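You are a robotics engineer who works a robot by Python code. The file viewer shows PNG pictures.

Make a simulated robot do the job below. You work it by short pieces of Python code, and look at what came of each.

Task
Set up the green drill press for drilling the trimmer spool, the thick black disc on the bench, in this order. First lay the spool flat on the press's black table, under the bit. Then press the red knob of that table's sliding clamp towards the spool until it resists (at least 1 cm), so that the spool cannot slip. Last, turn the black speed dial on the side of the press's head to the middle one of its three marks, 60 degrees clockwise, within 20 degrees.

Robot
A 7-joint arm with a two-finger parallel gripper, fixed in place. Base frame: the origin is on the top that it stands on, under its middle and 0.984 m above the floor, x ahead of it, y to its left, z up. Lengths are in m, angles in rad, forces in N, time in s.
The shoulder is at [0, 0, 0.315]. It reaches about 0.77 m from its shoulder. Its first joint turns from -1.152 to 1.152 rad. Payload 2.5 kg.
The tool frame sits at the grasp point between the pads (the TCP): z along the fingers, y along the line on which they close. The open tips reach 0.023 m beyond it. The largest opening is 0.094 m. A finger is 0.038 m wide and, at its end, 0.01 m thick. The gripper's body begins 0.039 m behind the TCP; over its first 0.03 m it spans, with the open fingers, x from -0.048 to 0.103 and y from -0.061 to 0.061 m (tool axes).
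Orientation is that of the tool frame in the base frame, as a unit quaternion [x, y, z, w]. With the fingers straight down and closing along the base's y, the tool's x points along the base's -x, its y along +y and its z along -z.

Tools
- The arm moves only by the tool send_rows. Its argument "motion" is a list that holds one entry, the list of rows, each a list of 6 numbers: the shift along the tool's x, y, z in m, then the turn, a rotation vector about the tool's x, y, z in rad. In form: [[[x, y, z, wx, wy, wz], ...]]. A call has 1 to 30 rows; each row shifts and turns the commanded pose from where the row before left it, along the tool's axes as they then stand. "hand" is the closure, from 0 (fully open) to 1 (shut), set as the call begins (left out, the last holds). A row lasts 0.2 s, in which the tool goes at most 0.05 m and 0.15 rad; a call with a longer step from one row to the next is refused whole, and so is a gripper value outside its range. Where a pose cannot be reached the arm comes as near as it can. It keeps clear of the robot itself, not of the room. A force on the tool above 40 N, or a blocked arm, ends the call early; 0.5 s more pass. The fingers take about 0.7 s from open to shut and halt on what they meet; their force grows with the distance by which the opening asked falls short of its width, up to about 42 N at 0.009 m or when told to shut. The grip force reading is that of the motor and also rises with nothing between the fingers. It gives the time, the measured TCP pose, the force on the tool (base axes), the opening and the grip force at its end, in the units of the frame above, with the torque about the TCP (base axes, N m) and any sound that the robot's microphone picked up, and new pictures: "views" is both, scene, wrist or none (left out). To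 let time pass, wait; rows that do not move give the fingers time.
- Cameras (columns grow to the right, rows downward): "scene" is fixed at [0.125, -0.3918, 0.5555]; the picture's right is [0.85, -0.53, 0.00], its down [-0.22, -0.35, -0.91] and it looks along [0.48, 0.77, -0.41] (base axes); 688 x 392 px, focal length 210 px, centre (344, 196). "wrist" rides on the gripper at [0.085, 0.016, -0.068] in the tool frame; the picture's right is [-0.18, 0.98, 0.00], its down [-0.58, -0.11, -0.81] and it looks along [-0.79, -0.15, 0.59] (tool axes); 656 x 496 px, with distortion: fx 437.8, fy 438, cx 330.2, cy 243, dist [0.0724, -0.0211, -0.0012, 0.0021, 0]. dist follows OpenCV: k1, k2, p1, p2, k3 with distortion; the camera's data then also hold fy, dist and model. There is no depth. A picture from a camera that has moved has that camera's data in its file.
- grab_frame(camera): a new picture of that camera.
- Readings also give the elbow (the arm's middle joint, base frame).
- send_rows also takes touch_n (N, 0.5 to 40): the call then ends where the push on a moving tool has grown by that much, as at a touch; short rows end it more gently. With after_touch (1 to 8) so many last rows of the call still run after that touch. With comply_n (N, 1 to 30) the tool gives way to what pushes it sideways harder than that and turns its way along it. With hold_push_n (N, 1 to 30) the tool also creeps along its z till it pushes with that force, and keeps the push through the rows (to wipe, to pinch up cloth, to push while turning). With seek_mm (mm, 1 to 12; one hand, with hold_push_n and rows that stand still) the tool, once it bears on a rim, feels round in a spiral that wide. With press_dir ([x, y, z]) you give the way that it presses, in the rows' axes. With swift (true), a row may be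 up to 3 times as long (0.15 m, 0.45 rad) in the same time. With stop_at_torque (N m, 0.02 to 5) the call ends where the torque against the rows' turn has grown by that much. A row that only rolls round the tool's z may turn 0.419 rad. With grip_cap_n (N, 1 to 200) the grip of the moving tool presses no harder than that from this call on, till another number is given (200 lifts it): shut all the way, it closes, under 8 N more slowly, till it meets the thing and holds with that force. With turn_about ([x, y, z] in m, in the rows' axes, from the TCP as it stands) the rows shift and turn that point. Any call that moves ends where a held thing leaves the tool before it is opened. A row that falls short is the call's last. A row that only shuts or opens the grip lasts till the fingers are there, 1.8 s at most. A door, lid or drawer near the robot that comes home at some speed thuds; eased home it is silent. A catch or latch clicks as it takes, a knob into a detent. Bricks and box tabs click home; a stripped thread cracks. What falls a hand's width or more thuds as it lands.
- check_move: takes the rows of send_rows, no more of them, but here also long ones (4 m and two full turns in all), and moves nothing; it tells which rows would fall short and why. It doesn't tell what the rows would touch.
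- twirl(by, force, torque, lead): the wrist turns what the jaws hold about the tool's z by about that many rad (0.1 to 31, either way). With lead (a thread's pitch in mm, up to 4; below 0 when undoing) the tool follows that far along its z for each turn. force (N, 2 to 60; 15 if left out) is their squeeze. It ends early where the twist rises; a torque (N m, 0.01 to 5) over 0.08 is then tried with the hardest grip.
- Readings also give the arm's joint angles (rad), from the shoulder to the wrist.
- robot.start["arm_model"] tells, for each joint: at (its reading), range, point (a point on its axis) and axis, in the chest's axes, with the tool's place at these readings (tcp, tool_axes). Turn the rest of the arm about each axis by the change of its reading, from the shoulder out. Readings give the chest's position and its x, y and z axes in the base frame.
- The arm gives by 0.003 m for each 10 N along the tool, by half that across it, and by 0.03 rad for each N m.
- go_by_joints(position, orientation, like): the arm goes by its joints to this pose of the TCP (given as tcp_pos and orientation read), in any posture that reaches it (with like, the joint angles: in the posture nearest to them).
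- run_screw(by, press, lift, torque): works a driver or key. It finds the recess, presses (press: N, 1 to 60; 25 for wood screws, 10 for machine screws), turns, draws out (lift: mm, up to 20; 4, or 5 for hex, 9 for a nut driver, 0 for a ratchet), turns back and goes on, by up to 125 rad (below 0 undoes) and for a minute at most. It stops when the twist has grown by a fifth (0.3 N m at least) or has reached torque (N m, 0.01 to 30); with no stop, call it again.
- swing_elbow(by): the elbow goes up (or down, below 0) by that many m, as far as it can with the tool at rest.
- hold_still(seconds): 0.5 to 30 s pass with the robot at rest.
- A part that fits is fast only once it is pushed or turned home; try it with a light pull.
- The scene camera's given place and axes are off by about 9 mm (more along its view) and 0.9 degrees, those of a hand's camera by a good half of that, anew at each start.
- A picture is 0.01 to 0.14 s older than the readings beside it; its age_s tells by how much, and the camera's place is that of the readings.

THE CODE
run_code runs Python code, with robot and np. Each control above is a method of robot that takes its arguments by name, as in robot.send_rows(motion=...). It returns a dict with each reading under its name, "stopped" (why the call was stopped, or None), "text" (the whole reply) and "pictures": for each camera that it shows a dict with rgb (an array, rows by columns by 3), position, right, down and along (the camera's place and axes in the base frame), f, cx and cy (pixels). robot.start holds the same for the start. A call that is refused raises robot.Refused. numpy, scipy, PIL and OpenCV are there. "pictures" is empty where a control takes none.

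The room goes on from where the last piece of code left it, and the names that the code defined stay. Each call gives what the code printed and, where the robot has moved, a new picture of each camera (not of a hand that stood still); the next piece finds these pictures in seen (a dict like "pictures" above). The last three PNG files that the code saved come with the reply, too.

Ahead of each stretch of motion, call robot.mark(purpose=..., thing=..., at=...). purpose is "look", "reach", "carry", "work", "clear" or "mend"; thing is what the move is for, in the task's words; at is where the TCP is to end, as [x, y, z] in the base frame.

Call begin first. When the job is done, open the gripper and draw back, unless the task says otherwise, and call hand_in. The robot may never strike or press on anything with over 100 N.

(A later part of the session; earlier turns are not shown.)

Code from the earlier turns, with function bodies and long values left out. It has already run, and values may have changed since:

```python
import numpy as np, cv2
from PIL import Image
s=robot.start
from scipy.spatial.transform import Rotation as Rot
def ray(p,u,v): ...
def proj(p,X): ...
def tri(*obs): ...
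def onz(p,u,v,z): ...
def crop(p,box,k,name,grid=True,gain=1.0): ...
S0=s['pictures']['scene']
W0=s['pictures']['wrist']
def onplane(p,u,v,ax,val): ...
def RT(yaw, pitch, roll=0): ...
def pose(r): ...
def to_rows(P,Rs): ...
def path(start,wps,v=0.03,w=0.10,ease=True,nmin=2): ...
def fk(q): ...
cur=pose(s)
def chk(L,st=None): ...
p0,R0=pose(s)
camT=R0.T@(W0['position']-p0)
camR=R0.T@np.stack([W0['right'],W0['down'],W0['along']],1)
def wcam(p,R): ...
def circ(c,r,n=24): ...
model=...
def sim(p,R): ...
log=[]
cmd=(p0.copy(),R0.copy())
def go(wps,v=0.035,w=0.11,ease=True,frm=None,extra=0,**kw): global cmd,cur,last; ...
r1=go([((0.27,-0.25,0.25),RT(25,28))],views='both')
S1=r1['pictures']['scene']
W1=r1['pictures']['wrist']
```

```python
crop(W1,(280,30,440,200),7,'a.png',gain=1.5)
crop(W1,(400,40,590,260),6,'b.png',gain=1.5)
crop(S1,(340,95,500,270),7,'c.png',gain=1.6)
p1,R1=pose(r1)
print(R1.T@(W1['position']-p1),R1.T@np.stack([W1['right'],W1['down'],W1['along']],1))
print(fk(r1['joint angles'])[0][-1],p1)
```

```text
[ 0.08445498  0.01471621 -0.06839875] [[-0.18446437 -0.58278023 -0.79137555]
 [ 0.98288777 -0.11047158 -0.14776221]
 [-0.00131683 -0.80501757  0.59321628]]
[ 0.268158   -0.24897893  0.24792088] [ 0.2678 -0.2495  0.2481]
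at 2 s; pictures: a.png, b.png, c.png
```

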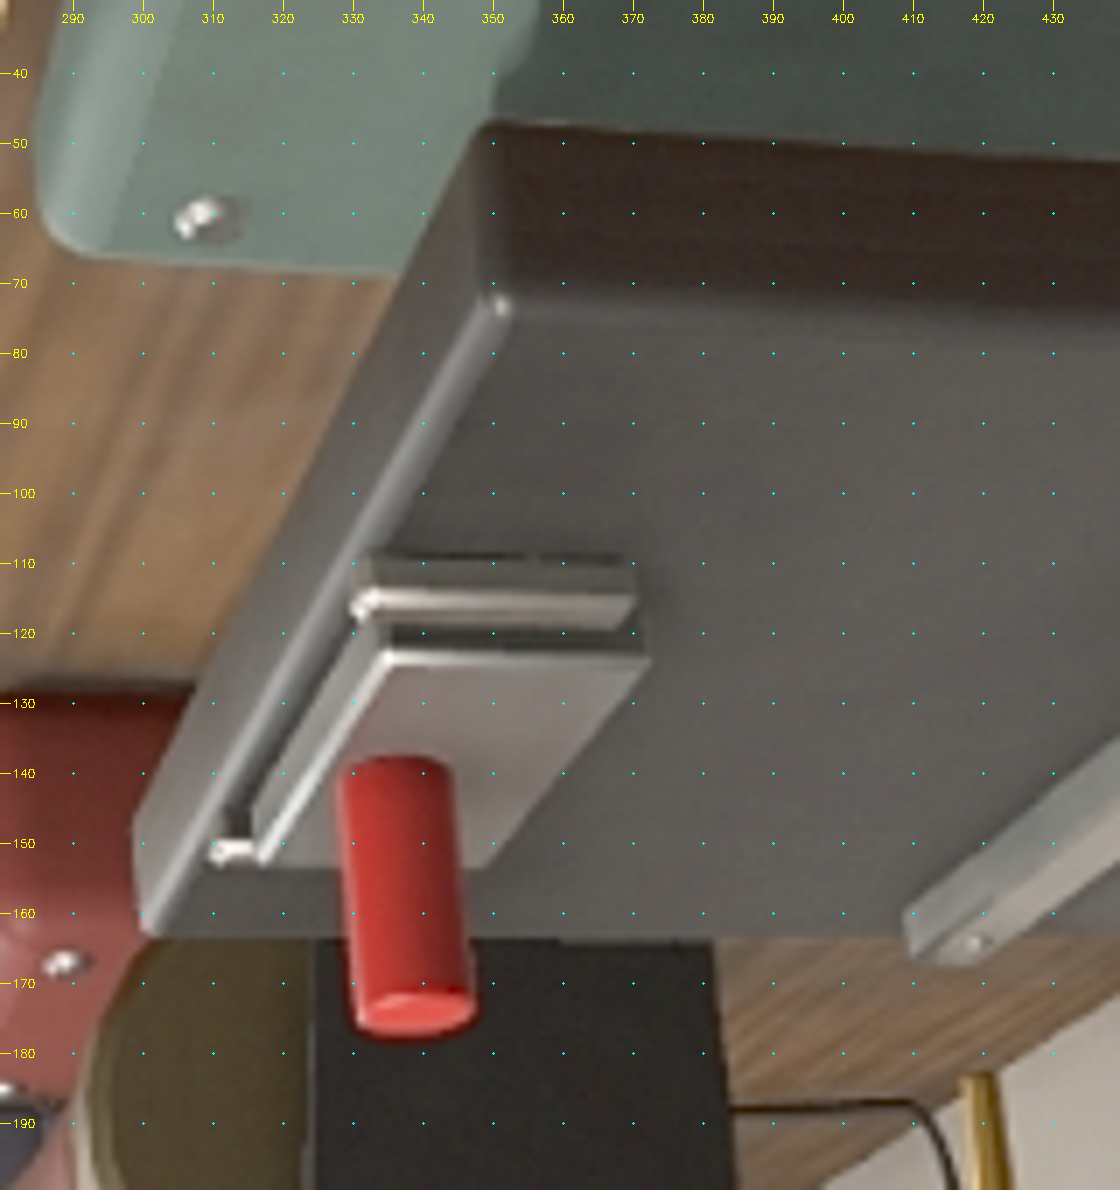

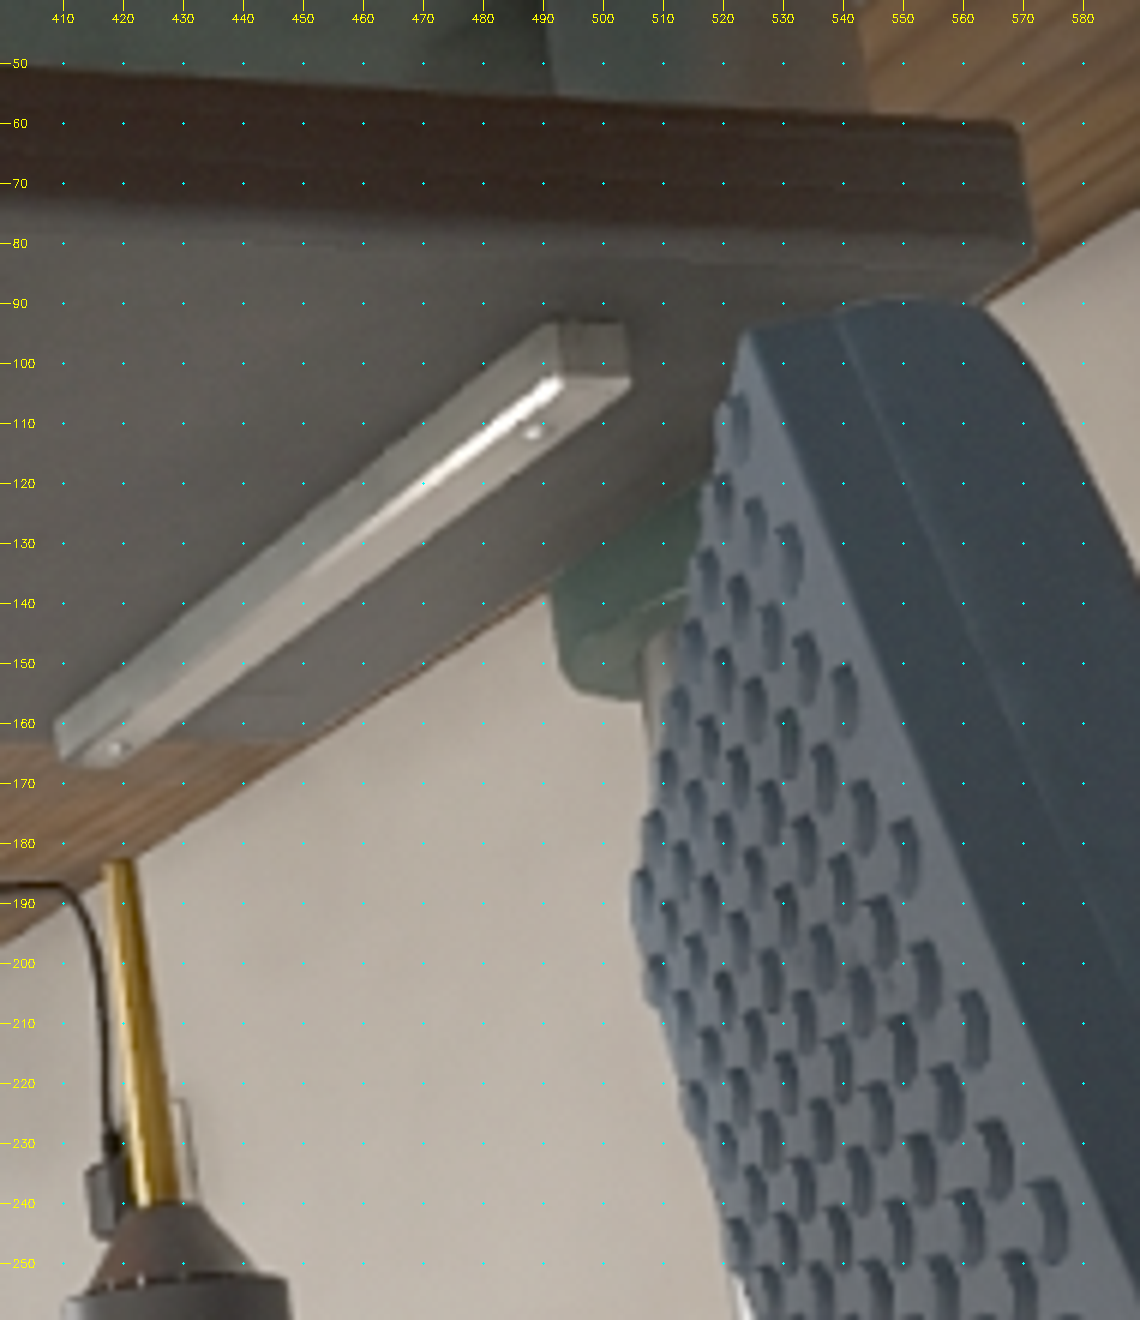

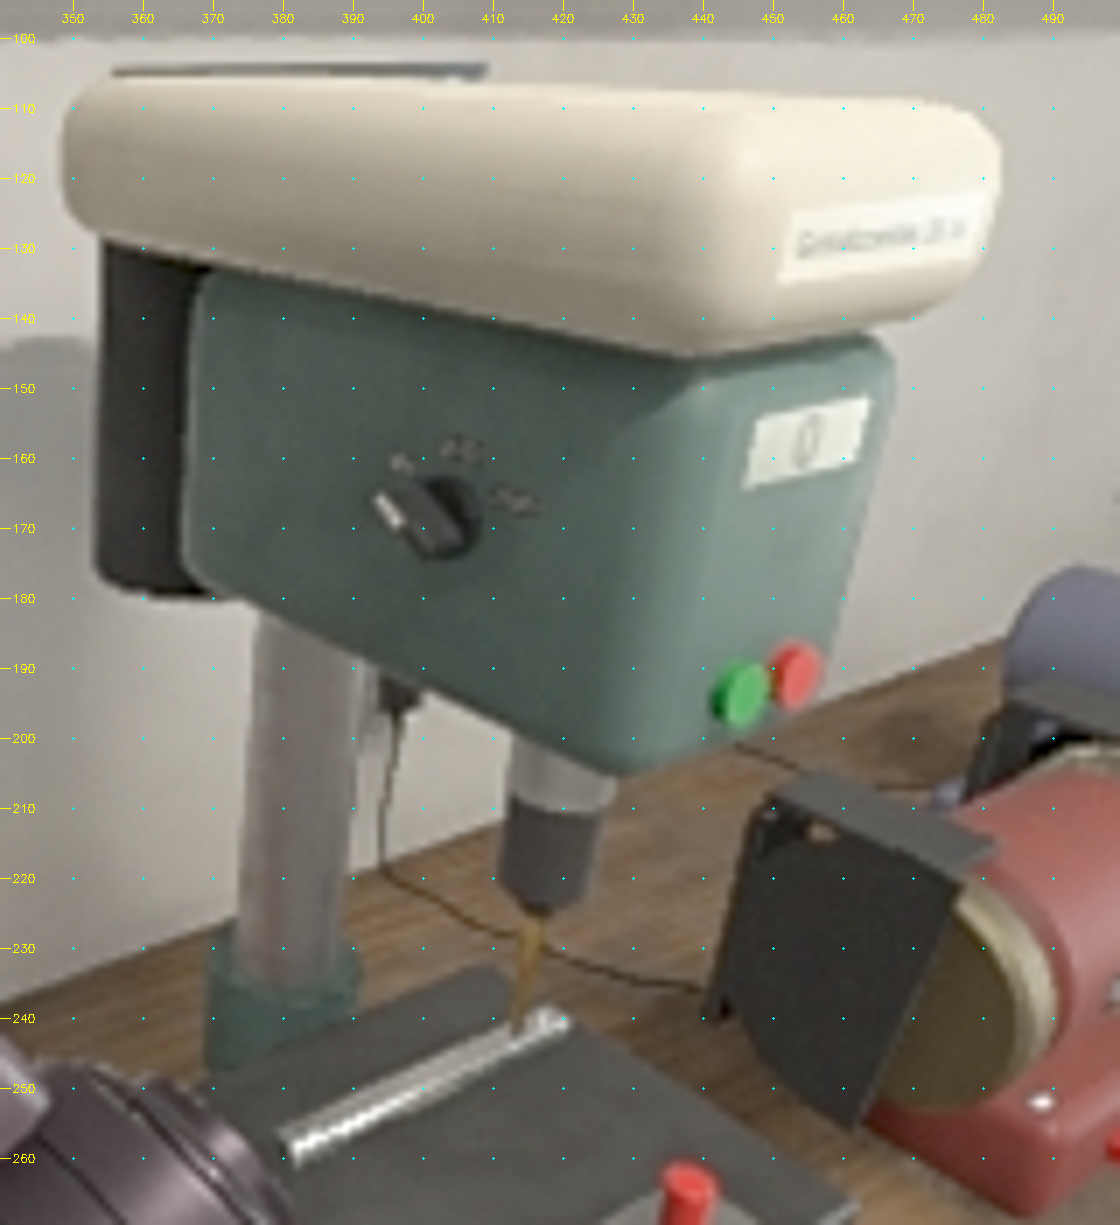

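```python
from scipy.optimize import least_squares
views={'S':S0,'W0':W0,'W1':W1}
par0=dict(bx=.556,by=-.078,zt=.12,psi=0,hw=.1,yf=-.095,yb=.105,th=.02,fy=.045,fw=.012,fh=.008,fl=.08,jy=-.055,jb=-.09,jw=.035,jh=.01,ky=-.08,kh=.045,bt=.065,bc=.12,rw=.045,rh=.005,ry=-.092,sx=.08,sy=-.08,sz=-.12,fs=.07)
mp={ # name -> press-frame coords
'tabFL':lambda q:(-q['hw'],q['yf'],0),'tabFR':lambda q:(q['hw'],q['yf'],0),'tabBL':lambda q:(-q['hw'],q['yb'],0),'tabBR':lambda q:(q['hw'],q['yb'],0),
'tabFLb':lambda q:(-q['hw'],q['yf'],-q['th']),'tabBLb':lambda q:(-q['hw'],q['yb'],-q['th']),
'fLft':lambda q:(-q['fl'],q['fy'],q['fh']),'fLfb':lambda q:(-q['fl'],q['fy'],0),'fLbt':lambda q:(-q['fl'],q['fy']+q['fw'],q['fh']),'fRft':lambda q:(q['fl'],q['fy'],q['fh']),'fRfb':lambda q:(q['fl'],q['fy'],0),
'fsL':lambda q:(-q['fs'],q['fy']+q['fw']/2,q['fh']+.001),'fsR':lambda q:(q['fs'],q['fy']+q['fw']/2,q['fh']+.001),
'jLf':lambda q:(-q['jw'],q['jy'],q['jh']),'jRf':lambda q:(q['jw'],q['jy'],q['jh']),'jLb':lambda q:(-q['jw'],q['jb'],q['jh']),'jRb':lambda q:(q['jw'],q['jb'],q['jh']),
'knob':lambda q:(0,q['ky'],q['kh']),'bit':lambda q:(0,0,q['bt']),'bitc':lambda q:(0,0,q['bc']),
'rail1':lambda q:(-q['rw'],q['ry'],q['rh']),'rail2':lambda q:(q['rw'],q['ry'],q['rh']),
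'screw1':lambda q:(-q['sx'],q['sy'],q['sz']),'screw2':lambda q:(q['sx'],q['sy'],q['sz'])}
obs={'S':{'tabFL':(413,297.5),'tabFR':(462.3,266.5),'tabBL':(363,252),'tabBR':(408.5,231.8),'tabFLb':(412.3,303.5),'fLft':(381.3,258.3),'fRft':(421,240.3),'jLf':(418.5,273.2),'jLb':(430.5,282.5),'jRb':(448,270.7),'knob':(438.2,263),'bit':(413.3,242.5),'bitc':(416,224.5),'rail1':(429.2,286),'rail2':(450.5,272.5),'screw1':(408.3,320.6),'screw2':(444.3,295),'cross':(447.3,331.7),'gbtn':(501,258.5),'gscrew':(488.3,252)},
'W0':{'tabFL':(465.7,67.3),'tabFR':(457.5,188),'tabFLb':(462.5,56.3),'fLft':(595.7,63.2),'fLfb':(593,58.5),'fLbt':(609.7,60.8),'fsL':(599,74),'jLf':(498.5,113.3),'jRf':(492,158.3),'jLb':(467,118),'jRb':(463.7,162),'knob':(479.5,159.8),'rail1':(463.3,113.7),'rail2':(459.8,164.3),'screw1':(463,26.5),'screw2':(457,123.5),'cross':(406.8,81),'gbtn':(446,242.5),'gscrew':(463.5,240.5)},
'W1':{'tabFL':(350.5,73),'tabFR':(300.5,163.3),'tabBL':(572,80.5),'tabBR':(449,163),'tabFLb':(348.3,46.5),'tabBLb':(569.3,59.7),'fLft':(493,102.3),'fLfb':(492,92.5),'fLbt':(504.7,102.6),'fRft':(409.7,167),'fRfb':(408.5,160),'fsL':(489,111.2),'fsR':(419,164.2),'jLf':(372.7,123.5),'jRf':(348.5,153.3),'jLb':(335,123),'jRb':(316.5,153),'knob':(339,174.2),'bit':(419.3,182.8),'bitc':(426,240.5),'rail1':(331.3,116),'rail2':(311,151.3),'screw2':(308.8,60.7),'gbtn':(269,159.5),'gscrew':(288.8,167)}}
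free0={'cross':(.549,-.227,-.012),'gbtn':(.86,-.15,0),'gscrew':(.8,-.12,.02)}
def corr(p,dx,dw):
    M=np.stack([p['right'],p['down'],p['along']],1);U,_,Vt=np.linalg.svd(M);M=U@Vt
    d=dict(p);d['position']=np.array(p['position'])+M@dx;M=M@Rot.from_rotvec(dw).as_matrix();d.update(right=M[:,0],down=M[:,1],along=M[:,2]);return d
def P2W(q,a): return np.array([q['bx'],q['by'],q['zt']])+Rot.from_euler('z',q['psi']).apply(np.array(a,float))
extra_res=[]
def solve(verbose=True):
    global Q,FP,CAM,dS,dW
    pk=list(par0);fkeys=list(free0);wv=[k for k in obs if k!='S']
    x0=np.r_[[par0[k] for k in pk],np.ravel([free0[k] for k in fkeys]),np.zeros(12+6*len(wv))]
    def un(x):
        q=dict(zip(pk,x));i=len(pk);fp={k:x[i+3*j:i+3*j+3] for j,k in enumerate(fkeys)};i+=3*len(fkeys)
        ds=x[i:i+6];dw=x[i+6:i+12];dv=x[i+12:].reshape(-1,6)
        cams={'S':corr(views['S'],ds[:3],ds[3:])}
        for k,d in zip(wv,dv): cams[k]=corr(views[k],dw[:3]+d[:3],dw[3:]+d[3:])
        return q,fp,ds,dw,dv,cams
    def res(x,rep=False):
        q,fp,ds,dw,dv,cams=un(x);r=[]
        for v,o in obs.items():
            if not o: continue
            X=np.array([fp[k] if k in fp else P2W(q,mp[k](q)) for k in o]);e=proj(cams[v],X)-np.array(list(o.values()))
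            if rep: print(v,'rms',np.sqrt((e**2).mean()).round(2),{k:tuple(a.round(1).tolist()) for k,a in zip(o,e) if abs(a).max()>1.2})
            r.append(e.ravel()/(0.5 if v=='S' else 0.7))
        r+= [ds/[.005,.005,.008,.009,.009,.009],dw/[.003,.003,.004,.005,.005,.005],(dv/[.001,.001,.001,.0015,.0015,.0015]).ravel()]
        for f in extra_res:
            e=np.ravel(f(q,fp,cams,dw));r.append(e)
            if rep: print(f.__name__,np.sqrt((e**2).mean()).round(2))
        return np.concatenate(r)
    o=least_squares(res,x0,x_scale=.01,loss='soft_l1',f_scale=2)
    sd=np.sqrt(np.diag(np.linalg.pinv(o.jac.T@o.jac)))
    Q,FP,dS,dW,dv,CAM=un(o.x);res(o.x,True)
    if verbose:
        print({k:(round(float(Q[k]),4),round(float(sd[i]),4)) for i,k in enumerate(pk)});print({k:v.round(4) for k,v in FP.items()});print(dS.round(4),dW.round(4))
solve()
crop(S1,(355,345,410,392),16,'a.png',gain=2)
```

```text
S rms 0.32 {}
W0 rms 0.31 {}
W1 rms 0.5 {'tabBL': (0.2, 1.9), 'fLfb': (-0.8, -1.7), 'fRfb': (0.2, -1.2)}
{'bx': (0.5777, 0.0033), 'by': (-0.0578, 0.0039), 'zt': (0.0845, 0.0037), 'psi': (0.0047, 0.0048), 'hw': (0.107, 0.0011), 'yf': (-0.1059, 0.0011), 'yb': (0.1066, 0.0015), 'th': (0.0221, 0.0006), 'fy': (0.036, 0.0008), 'fw': (0.0129, 0.0007), 'fh': (0.0113, 0.0005), 'fl': (0.0882, 0.0009), 'jy': (-0.0632, 0.0009), 'jb': (-0.1016, 0.0011), 'jw': (0.0394, 0.0006), 'jh': (0.0112, 0.0005), 'ky': (-0.0898, 0.0011), 'kh': (0.0492, 0.0009), 'bt': (0.0597, 0.001), 'bc': (0.1232, 0.0014), 'rw': (0.0453, 0.0008), 'rh': (0.0072, 0.0006), 'ry': (-0.1062, 0.0012), 'sx': (0.0837, 0.001), 'sy': (-0.0883, 0.0012), 'sz': (-0.1263, 0.0015), 'fs': (0.0735, 0.001)}
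{'cross': array([ 0.5637, -0.2253, -0.042 ]), 'gbtn': array([ 1.0068, -0.1548, -0.0383]), 'gscrew': array([ 0.9576, -0.1242, -0.0056])}
[ 0.0035  0.0159  0.0043 -0.0037 -0.0107 -0.0038] [-0.0002  0.0007 -0.0054 -0.0041 -0.0035 -0.0001]
at 2 s; pictures: a.png
```

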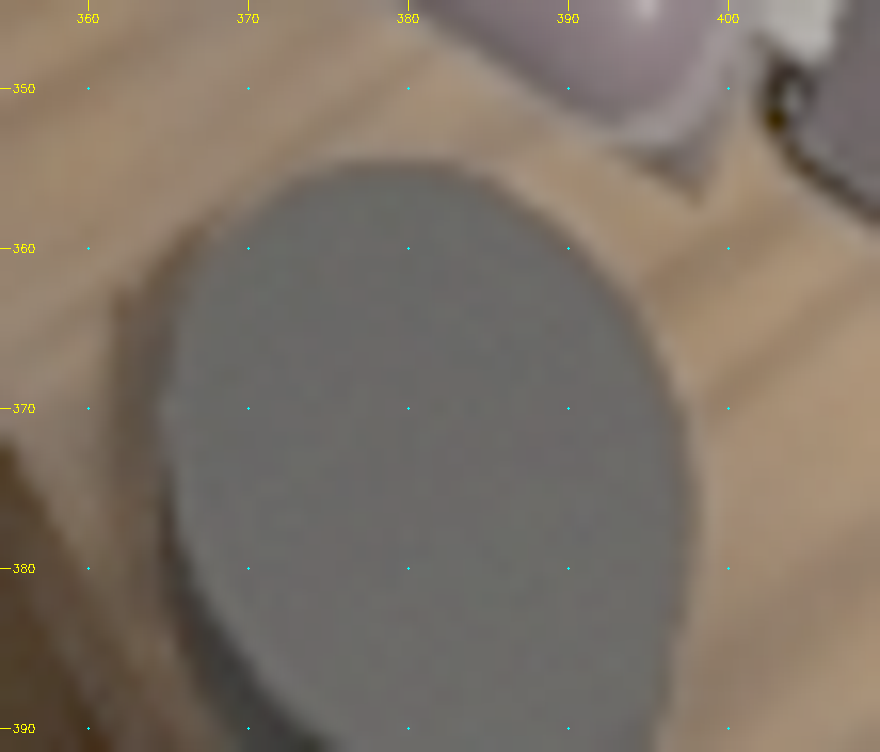

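```python
rimS=[(379,354.4),(385,355.6),(390,359),(394,363.5),(397,370),(398.2,377),(397.3,384),(372,356.5),(367,362),(364.6,370),(366,380),(369.5,386.5),(374,391)]
def fitc(P):
    A=np.c_[2*P[:,:2],np.ones(len(P))];c=np.linalg.lstsq(A,(P[:,:2]**2).sum(1),rcond=None)[0];return c[:2].round(4),np.sqrt(c[2]+c[0]**2+c[1]**2).round(4)
for z in(-0.06,-0.05,-0.04): print(z,fitc(np.array([onz(CAM['S'],*a,z) for a in rimS])))
c=onz(CAM['S'],446,354.8,FP['cross'][2]);print(c)
for z in (-0.07,-0.08,-0.09): print(z,proj(CAM['S'],[c[0],c[1],z]))
print('cabinet',onz(CAM['S'],333,366,0),'bench',onz(CAM['S'],291,257,-.08),onz(CAM['S'],363,390,-.08))
print('block',[onz(CAM['S'],*a,-0.042) for a in [(423.5,332),(449,312),(471,330),(446,355)]])
def mkmodel(sp):
    g=lambda *n:np.array([P2W(Q,mp[k](Q)) for k in n])
    return [g('tabFL','tabFR','tabBR','tabBL','tabFL'),g('fLft','fRft'),g('bit','bitc'),circ(sp,.038),circ((sp[0],sp[1],-.08),.038),circ(FP['cross'],.01),circ(g('screw1')[0],.005),circ(g('screw2')[0],.005)]
model=mkmodel((0.345,-0.207,-.045))
sp=np.array([0.345,-0.207,-.035])
def pre(y,p,d): return sim(sp-RT(y,p)[:,2]*d,RT(y,p))
Image.fromarray(np.vstack([np.hstack([pre(25,35,.08),pre(25,42,.08)]),np.hstack([pre(25,35,.10),pre(25,42,.06)])])).save('a.png')
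```

```text
-0.06 (array([ 0.3506, -0.199 ]), np.float64(0.0404))
-0.05 (array([ 0.3469, -0.2023]), np.float64(0.0397))
-0.04 (array([ 0.3432, -0.2056]), np.float64(0.039))
[ 0.5081 -0.2596 -0.042 ]
-0.07 [[443.81838539 361.33194926]]
-0.08 [[443.05977035 363.59255277]]
-0.09 [[442.31265338 365.81889308]]
cabinet [ 0.245  -0.1527  0.    ] bench [ 0.3037  0.3399 -0.08  ] [ 0.2994 -0.1963 -0.08  ]
block [array([ 0.5063, -0.1917, -0.042 ]), array([ 0.6208, -0.1911, -0.042 ]), array([ 0.6235, -0.2566, -0.042 ]), array([ 0.5077, -0.2599, -0.042 ])]
at 2 s; pictures: a.png
```

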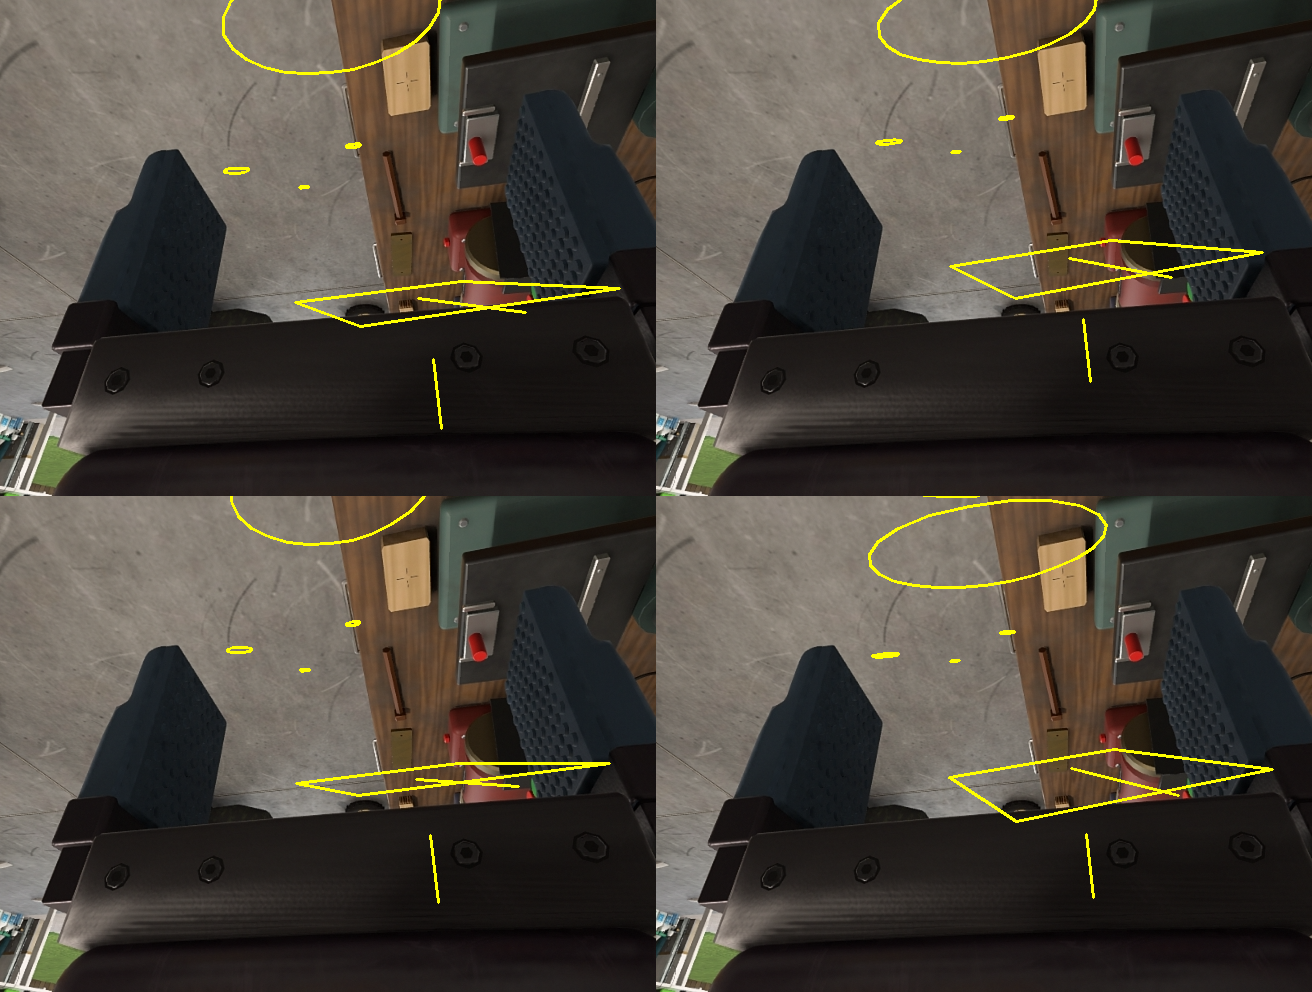

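```python
crop(W0,(80,120,260,410),4,'a.png',gain=2.2)
crop(W0,(440,70,640,380),4,'b.png',gain=2.2)
crop(S0,(320,70,510,245),7,'c.png',gain=1.7)
```

```text
at 2 s; pictures: a.png, b.png, c.png
```

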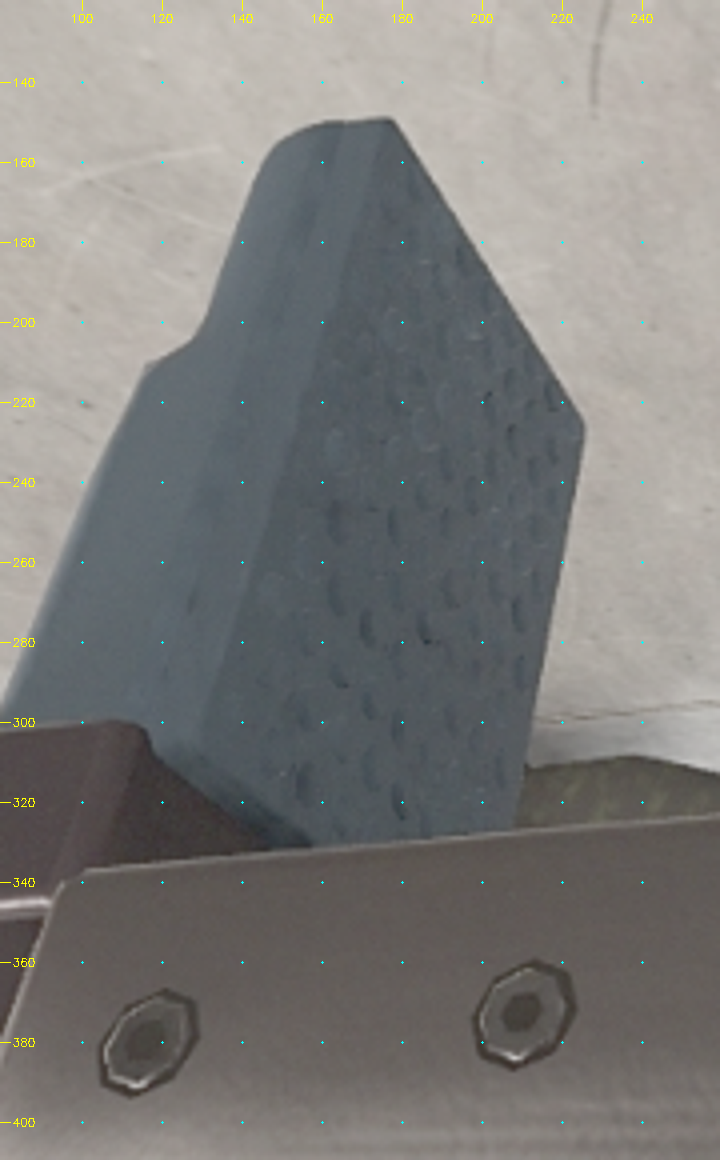

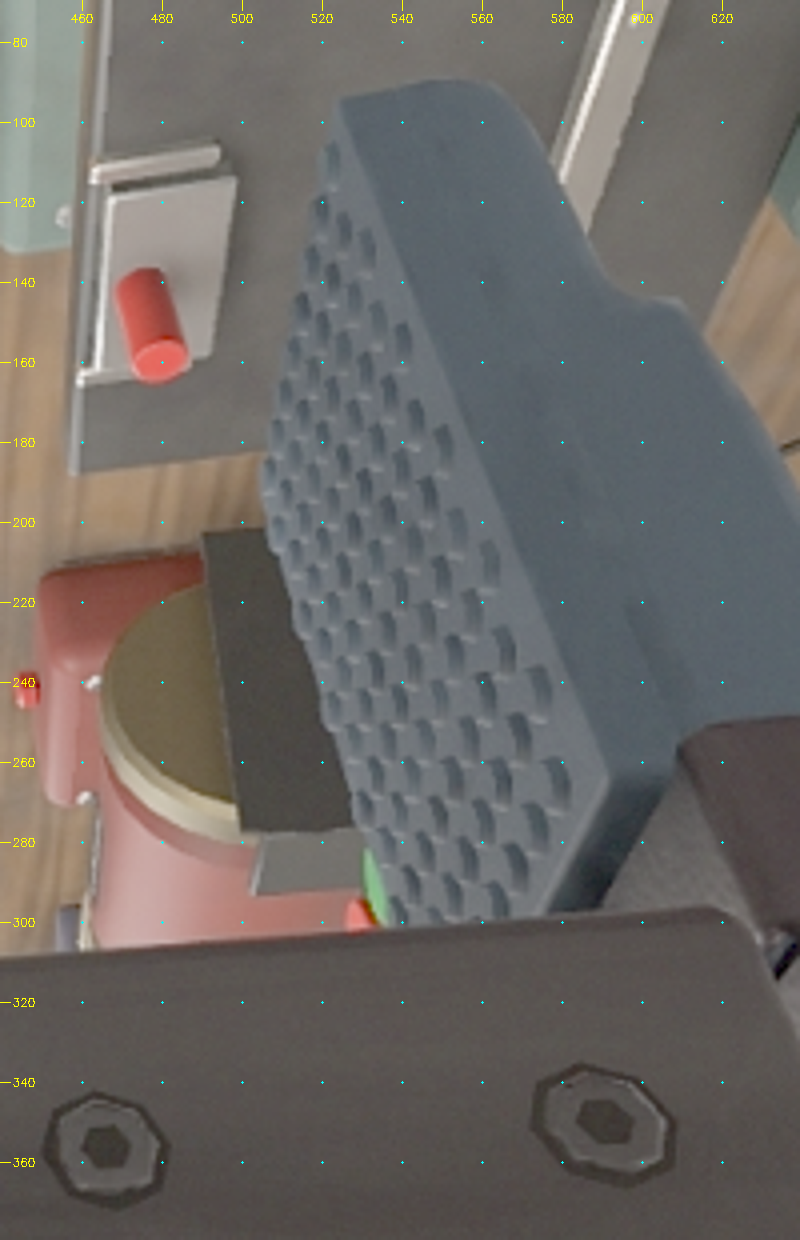

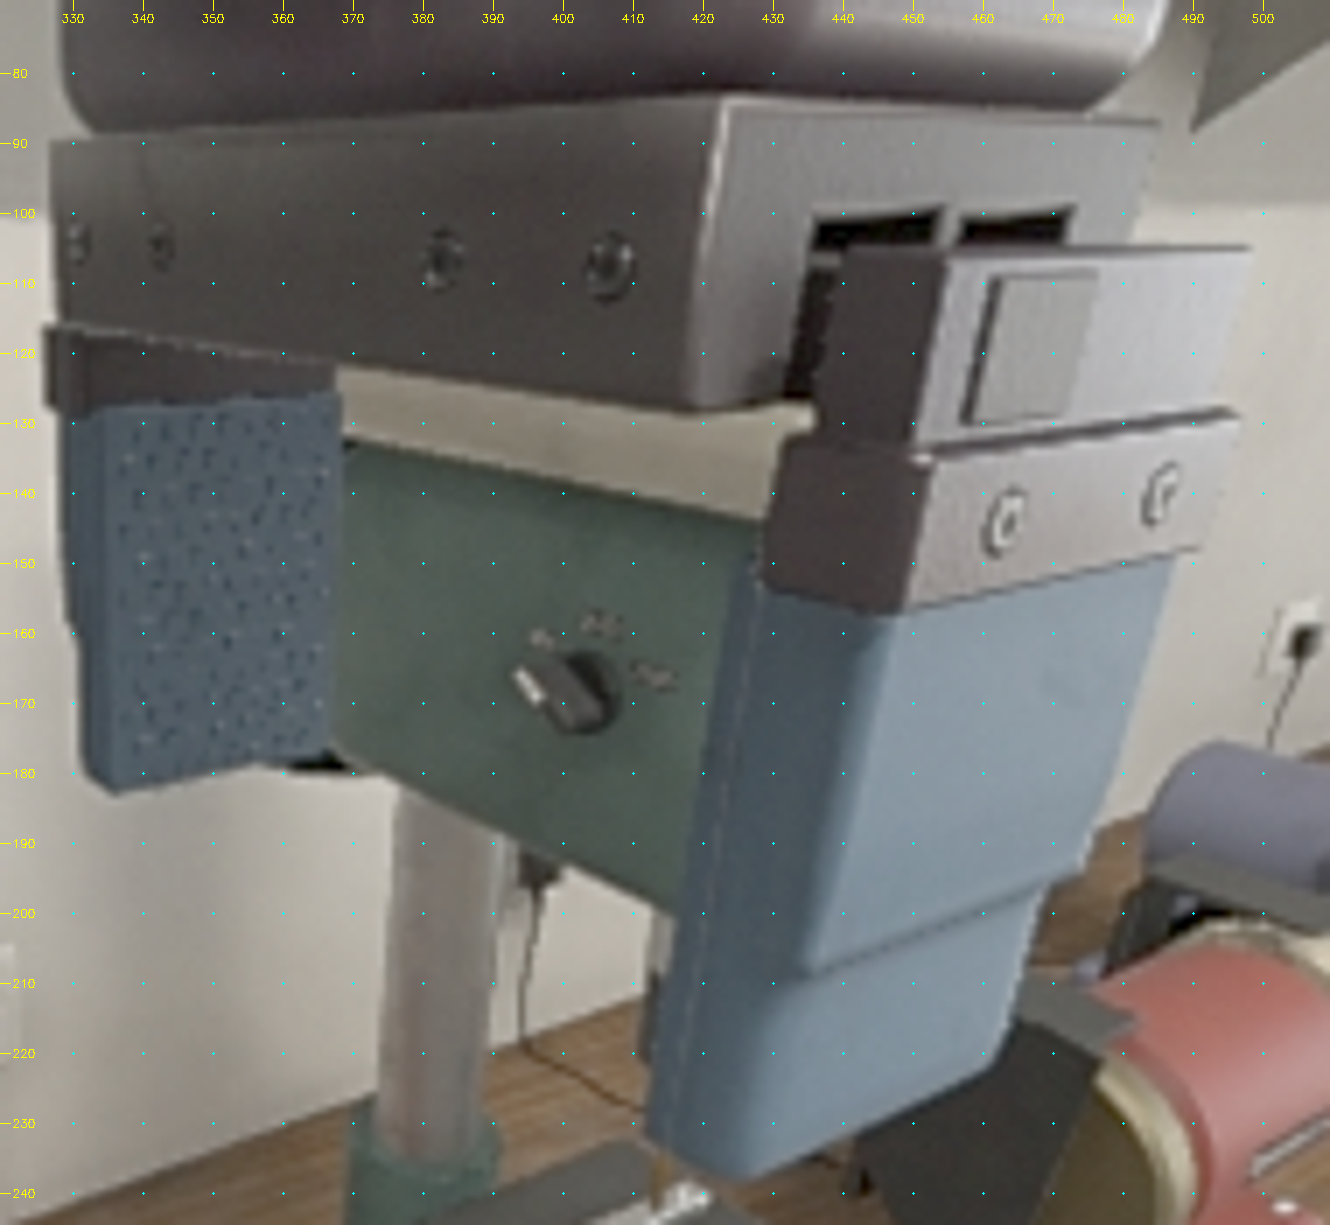

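```python
camT=np.array([0.0852,0.0158,-0.0683])
M=(camR+R1.T@np.stack([W1['right'],W1['down'],W1['along']],1))/2;U,_,Vt=np.linalg.svd(M);camR=U@Vt
def best(r):
    p,R=pose(r);pf,Rf=fk(r['joint angles']);Ps=[p,pf[-1]];Rs=[R,Rf]
    if 'wrist' in r['pictures']:
        w=r['pictures']['wrist'];Rc=np.stack([w['right'],w['down'],w['along']],1)@camR.T;Rs.append(Rc);Ps.append(w['position']-R@camT)
    return np.mean(Ps,0),Rot.from_matrix(Rs).mean().as_matrix()
TP={}
def addview(n,r):
    TP[n]=best(r);d=wcam(*TP[n]);d['rgb']=r['pictures']['wrist']['rgb'];views[n]=d
addview('W0',s);addview('W1',r1)
par0.update(gx=.025,gz=-.048,g1=.025,g2=.045,fx=.018,fz=.022,fyy=.0475,fz2=-.03)
def grip(q,fp,cams,dw):
    T=np.array([[q['gx'],-q['g2'],q['gz']],[q['gx'],-q['g1'],q['gz']],[q['gx'],q['g1'],q['gz']],[q['gx'],q['g2'],q['gz']],
      [q['fx'],-q['fyy'],q['fz']],[q['fx'],q['fyy'],q['fz']],[-q['fx'],q['fyy'],q['fz']],[q['fx'],q['fyy'],q['fz2']],[-q['fx'],-q['fyy'],q['fz']],[q['fx'],-q['fyy'],q['fz2']]])
    wc=corr(wcam(np.zeros(3),np.eye(3)),dw[:3],dw[3:])
    ew=proj(wc,T)-[(116.3,380.3),(210,372.7),(466,356.2),(590.7,350),(177.5,148.5),(523.8,94),(506,186),(592,264),(226,225),(128.5,308)]
    p,R=TP['W0']
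    es=proj(cams['S'],p+T[:8]@R.T)-[(406.3,107.6),(382.7,106.7),(342.3,104.7),(330,104.3),(411.7,231),(336,183.2),(367,177.3),(334.5,127.5)]
    sw=np.array([1,1,1,1,2,2,2.5,2,2,2])[:,None];ss=np.array([.6,.6,.6,.6,1,1,1,1])[:,None]
    return np.r_[(ew/sw).ravel(),(es/ss).ravel(),(q['fx']-.0185)/.001,(q['fz']-.0225)/.001,(q['fyy']-.0473)/.0005]
extra_res=[grip]
solve()
def T_on(p,TPk,u,v,ax,val):
    o,d=ray(p,u,v);pp,R=TPk;o=R.T@(o-pp);d=R.T@d;return (o+d*(val-o[ax])/d[ax]).round(4)
a=T_on(CAM['S'],TP['W0'],419,128.5,0,Q['gx']);print('rail corner',a,T_on(CAM['S'],TP['W0'],423,83,0,Q['gx']),T_on(CAM['S'],TP['W0'],485,87,1,a[1]))
print('housing',[T_on(CAM['S'],TP['W0'],*b,1,a[1]+.003) for b in [(485,72),(497,20)]])
print('camera',[T_on(CAM['S'],TP['W0'],*b,1,0.0) for b in [(231,68),(253,28),(177,30),(253,35),(340,17)]])
for z in(-0.06,-0.05,-0.04): print(z,fitc(np.array([onz(CAM['S'],*a,z) for a in rimS])))
```

```text
S rms 0.38 {}
W0 rms 0.34 {}
W1 rms 0.5 {'tabBL': (0.2, 1.9), 'fLfb': (-0.8, -1.7), 'fRfb': (0.2, -1.3)}
grip 0.47
{'bx': (0.5788, 0.003), 'by': (-0.0615, 0.0023), 'zt': (0.082, 0.0024), 'psi': (-0.0009, 0.0039), 'hw': (0.1084, 0.0009), 'yf': (-0.1073, 0.001), 'yb': (0.1077, 0.0013), 'th': (0.0224, 0.0006), 'fy': (0.0362, 0.0007), 'fw': (0.013, 0.0007), 'fh': (0.0115, 0.0005), 'fl': (0.0893, 0.0008), 'jy': (-0.0641, 0.0008), 'jb': (-0.1029, 0.001), 'jw': (0.0399, 0.0005), 'jh': (0.0113, 0.0005), 'ky': (-0.091, 0.001), 'kh': (0.0498, 0.0008), 'bt': (0.0605, 0.001), 'bc': (0.1248, 0.0012), 'rw': (0.0459, 0.0007), 'rh': (0.0073, 0.0006), 'ry': (-0.1076, 0.001), 'sx': (0.0847, 0.0008), 'sy': (-0.0898, 0.001), 'sz': (-0.1279, 0.0012), 'fs': (0.0744, 0.0009), 'gx': (0.0258, 0.0006), 'gz': (-0.0479, 0.0012), 'g1': (0.0214, 0.0003), 'g2': (0.039, 0.0005), 'fx': (0.0179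, 0.0004), 'fz': (0.0227, 0.0009), 'fyy': (0.0474, 0.0004), 'fz2': (-0.0288, 0.0011)}
{'cross': array([ 0.5665, -0.231 , -0.0499]), 'gbtn': array([ 1.0112, -0.1632, -0.0416]), 'gscrew': array([ 0.9617, -0.1318, -0.0086])}
[-0.0007  0.0108 -0.0045 -0.0111 -0.0045 -0.0018] [-0.0041 -0.0006 -0.0113 -0.0052 -0.0102  0.0012]
rail corner [ 0.0258 -0.0485 -0.0391] [ 0.0258 -0.0471 -0.0582] [-0.023  -0.0485 -0.0577]
housing [array([-0.0249, -0.0455, -0.0651]), array([-0.0242, -0.0455, -0.0876])]
camera [array([ 0.0963,  0.    , -0.0642]), array([ 0.0844,  0.    , -0.0799]), array([ 0.1125,  0.    , -0.0757]), array([ 0.0848,  0.    , -0.0774]), array([ 0.0401,  0.    , -0.0902])]
-0.06 (array([ 0.3455, -0.2053]), np.float64(0.0407))
-0.05 (array([ 0.3418, -0.2085]), np.float64(0.0401))
-0.04 (array([ 0.3381, -0.2117]), np.float64(0.0394))
at 2 s; pictures: none, as the robot has not moved
```

```python
model=mkmodel((0.342,-0.208,-.05))
hd=lambda y:np.array([np.cos(np.radians(y)),np.sin(np.radians(y)),0])
pg=np.array([0.342,-0.208,-0.005])-0.07*hd(25);print(pg)
Image.fromarray(np.hstack([sim(pg,RT(25,42)),sim(pg-[0,0,.008],RT(25,45))])).save('a.png')
PP,RR=path(cmd,[(pg,RT(25,43)),(np.array([0.342,-0.208,-0.04])-0.01*hd(25),RT(25,52))])
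print(robot.check_move(motion=[to_rows(PP,RR)])['text'])
```

```text
[ 0.27855845 -0.23758328 -0.005     ]
every row is in reach
at 2 s; pictures: scene, wrist, a.png
```

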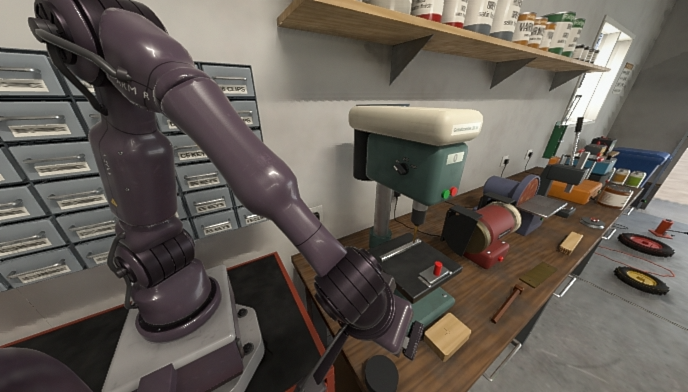

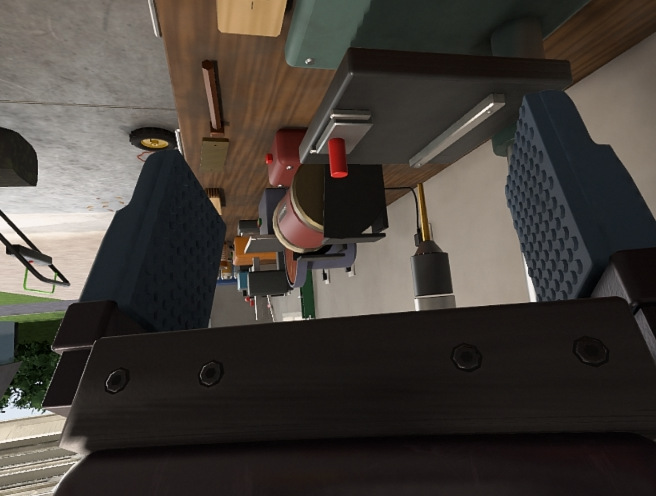

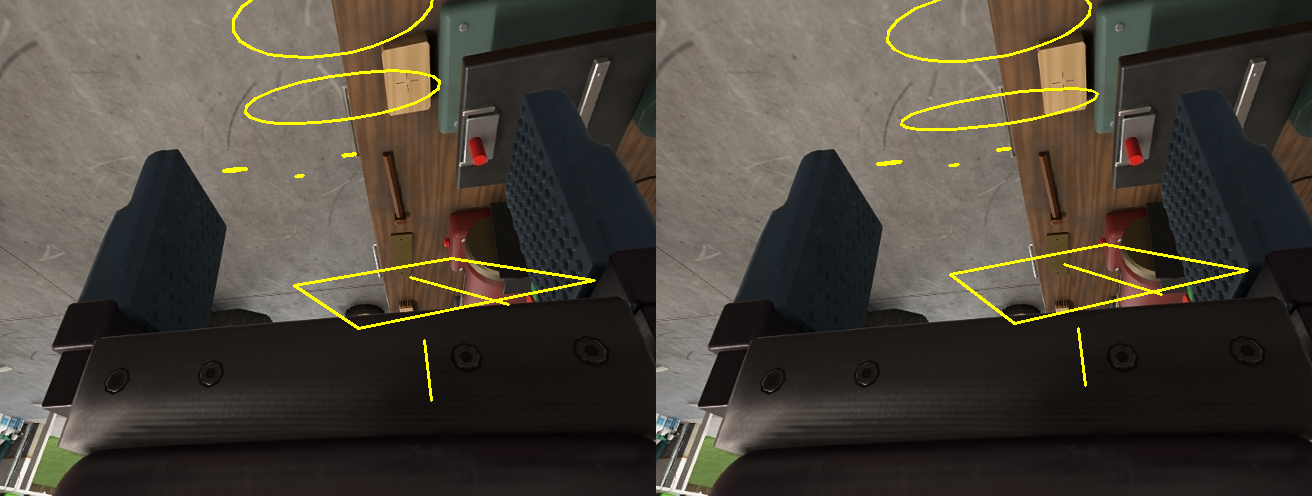

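```python
pg=np.array([0.276,-0.239,-0.010])
robot.mark(purpose='reach',thing='trimmer spool',at=pg.tolist())
r2=go([(pg,RT(25,42))],v=0.03,views='both')
addview('W2',r2);W2=views['W2'];S2=r2['pictures']['scene']
crop(W2,(190,0,470,200),5,'a.png',gain=1.8)
crop(W2,(250,170,560,330),4,'b.png',gain=1.8)
print(TP['W2'][0])
```

```text
time: 4.9
tcp_pos: [0.2726, -0.2414, -0.0093]
orientation: [-0.203, 0.912, 0.076, 0.348]
force: [-0.2, 0.4, 0.2]
torque: [0.01, 0.01, 0.02]
grip_width: 0.0941
gripper_force: 0.0
joint angles: [0.785, 1.169, -0.265, 1.927, 1.73, 0.96, -3.005]
elbow: [0.2006, -0.2074, 0.4071]
joints allow a turn about the tool's z of: [5.934, 0.0]
chest position: [-0.0002, -0.0003, 0.3143]
chest axes: [[1.0, 0.0, 0.0], [0.0, 1.0, 0.0], [0.0, 0.0, 1.0]]
err [-0.0034 -0.0024  0.0007] [-0.0044  0.003   0.0007]
[ 0.27313671 -0.24040213 -0.00915819]
at 5 s; pictures: scene, wrist, a.png, b.png
```

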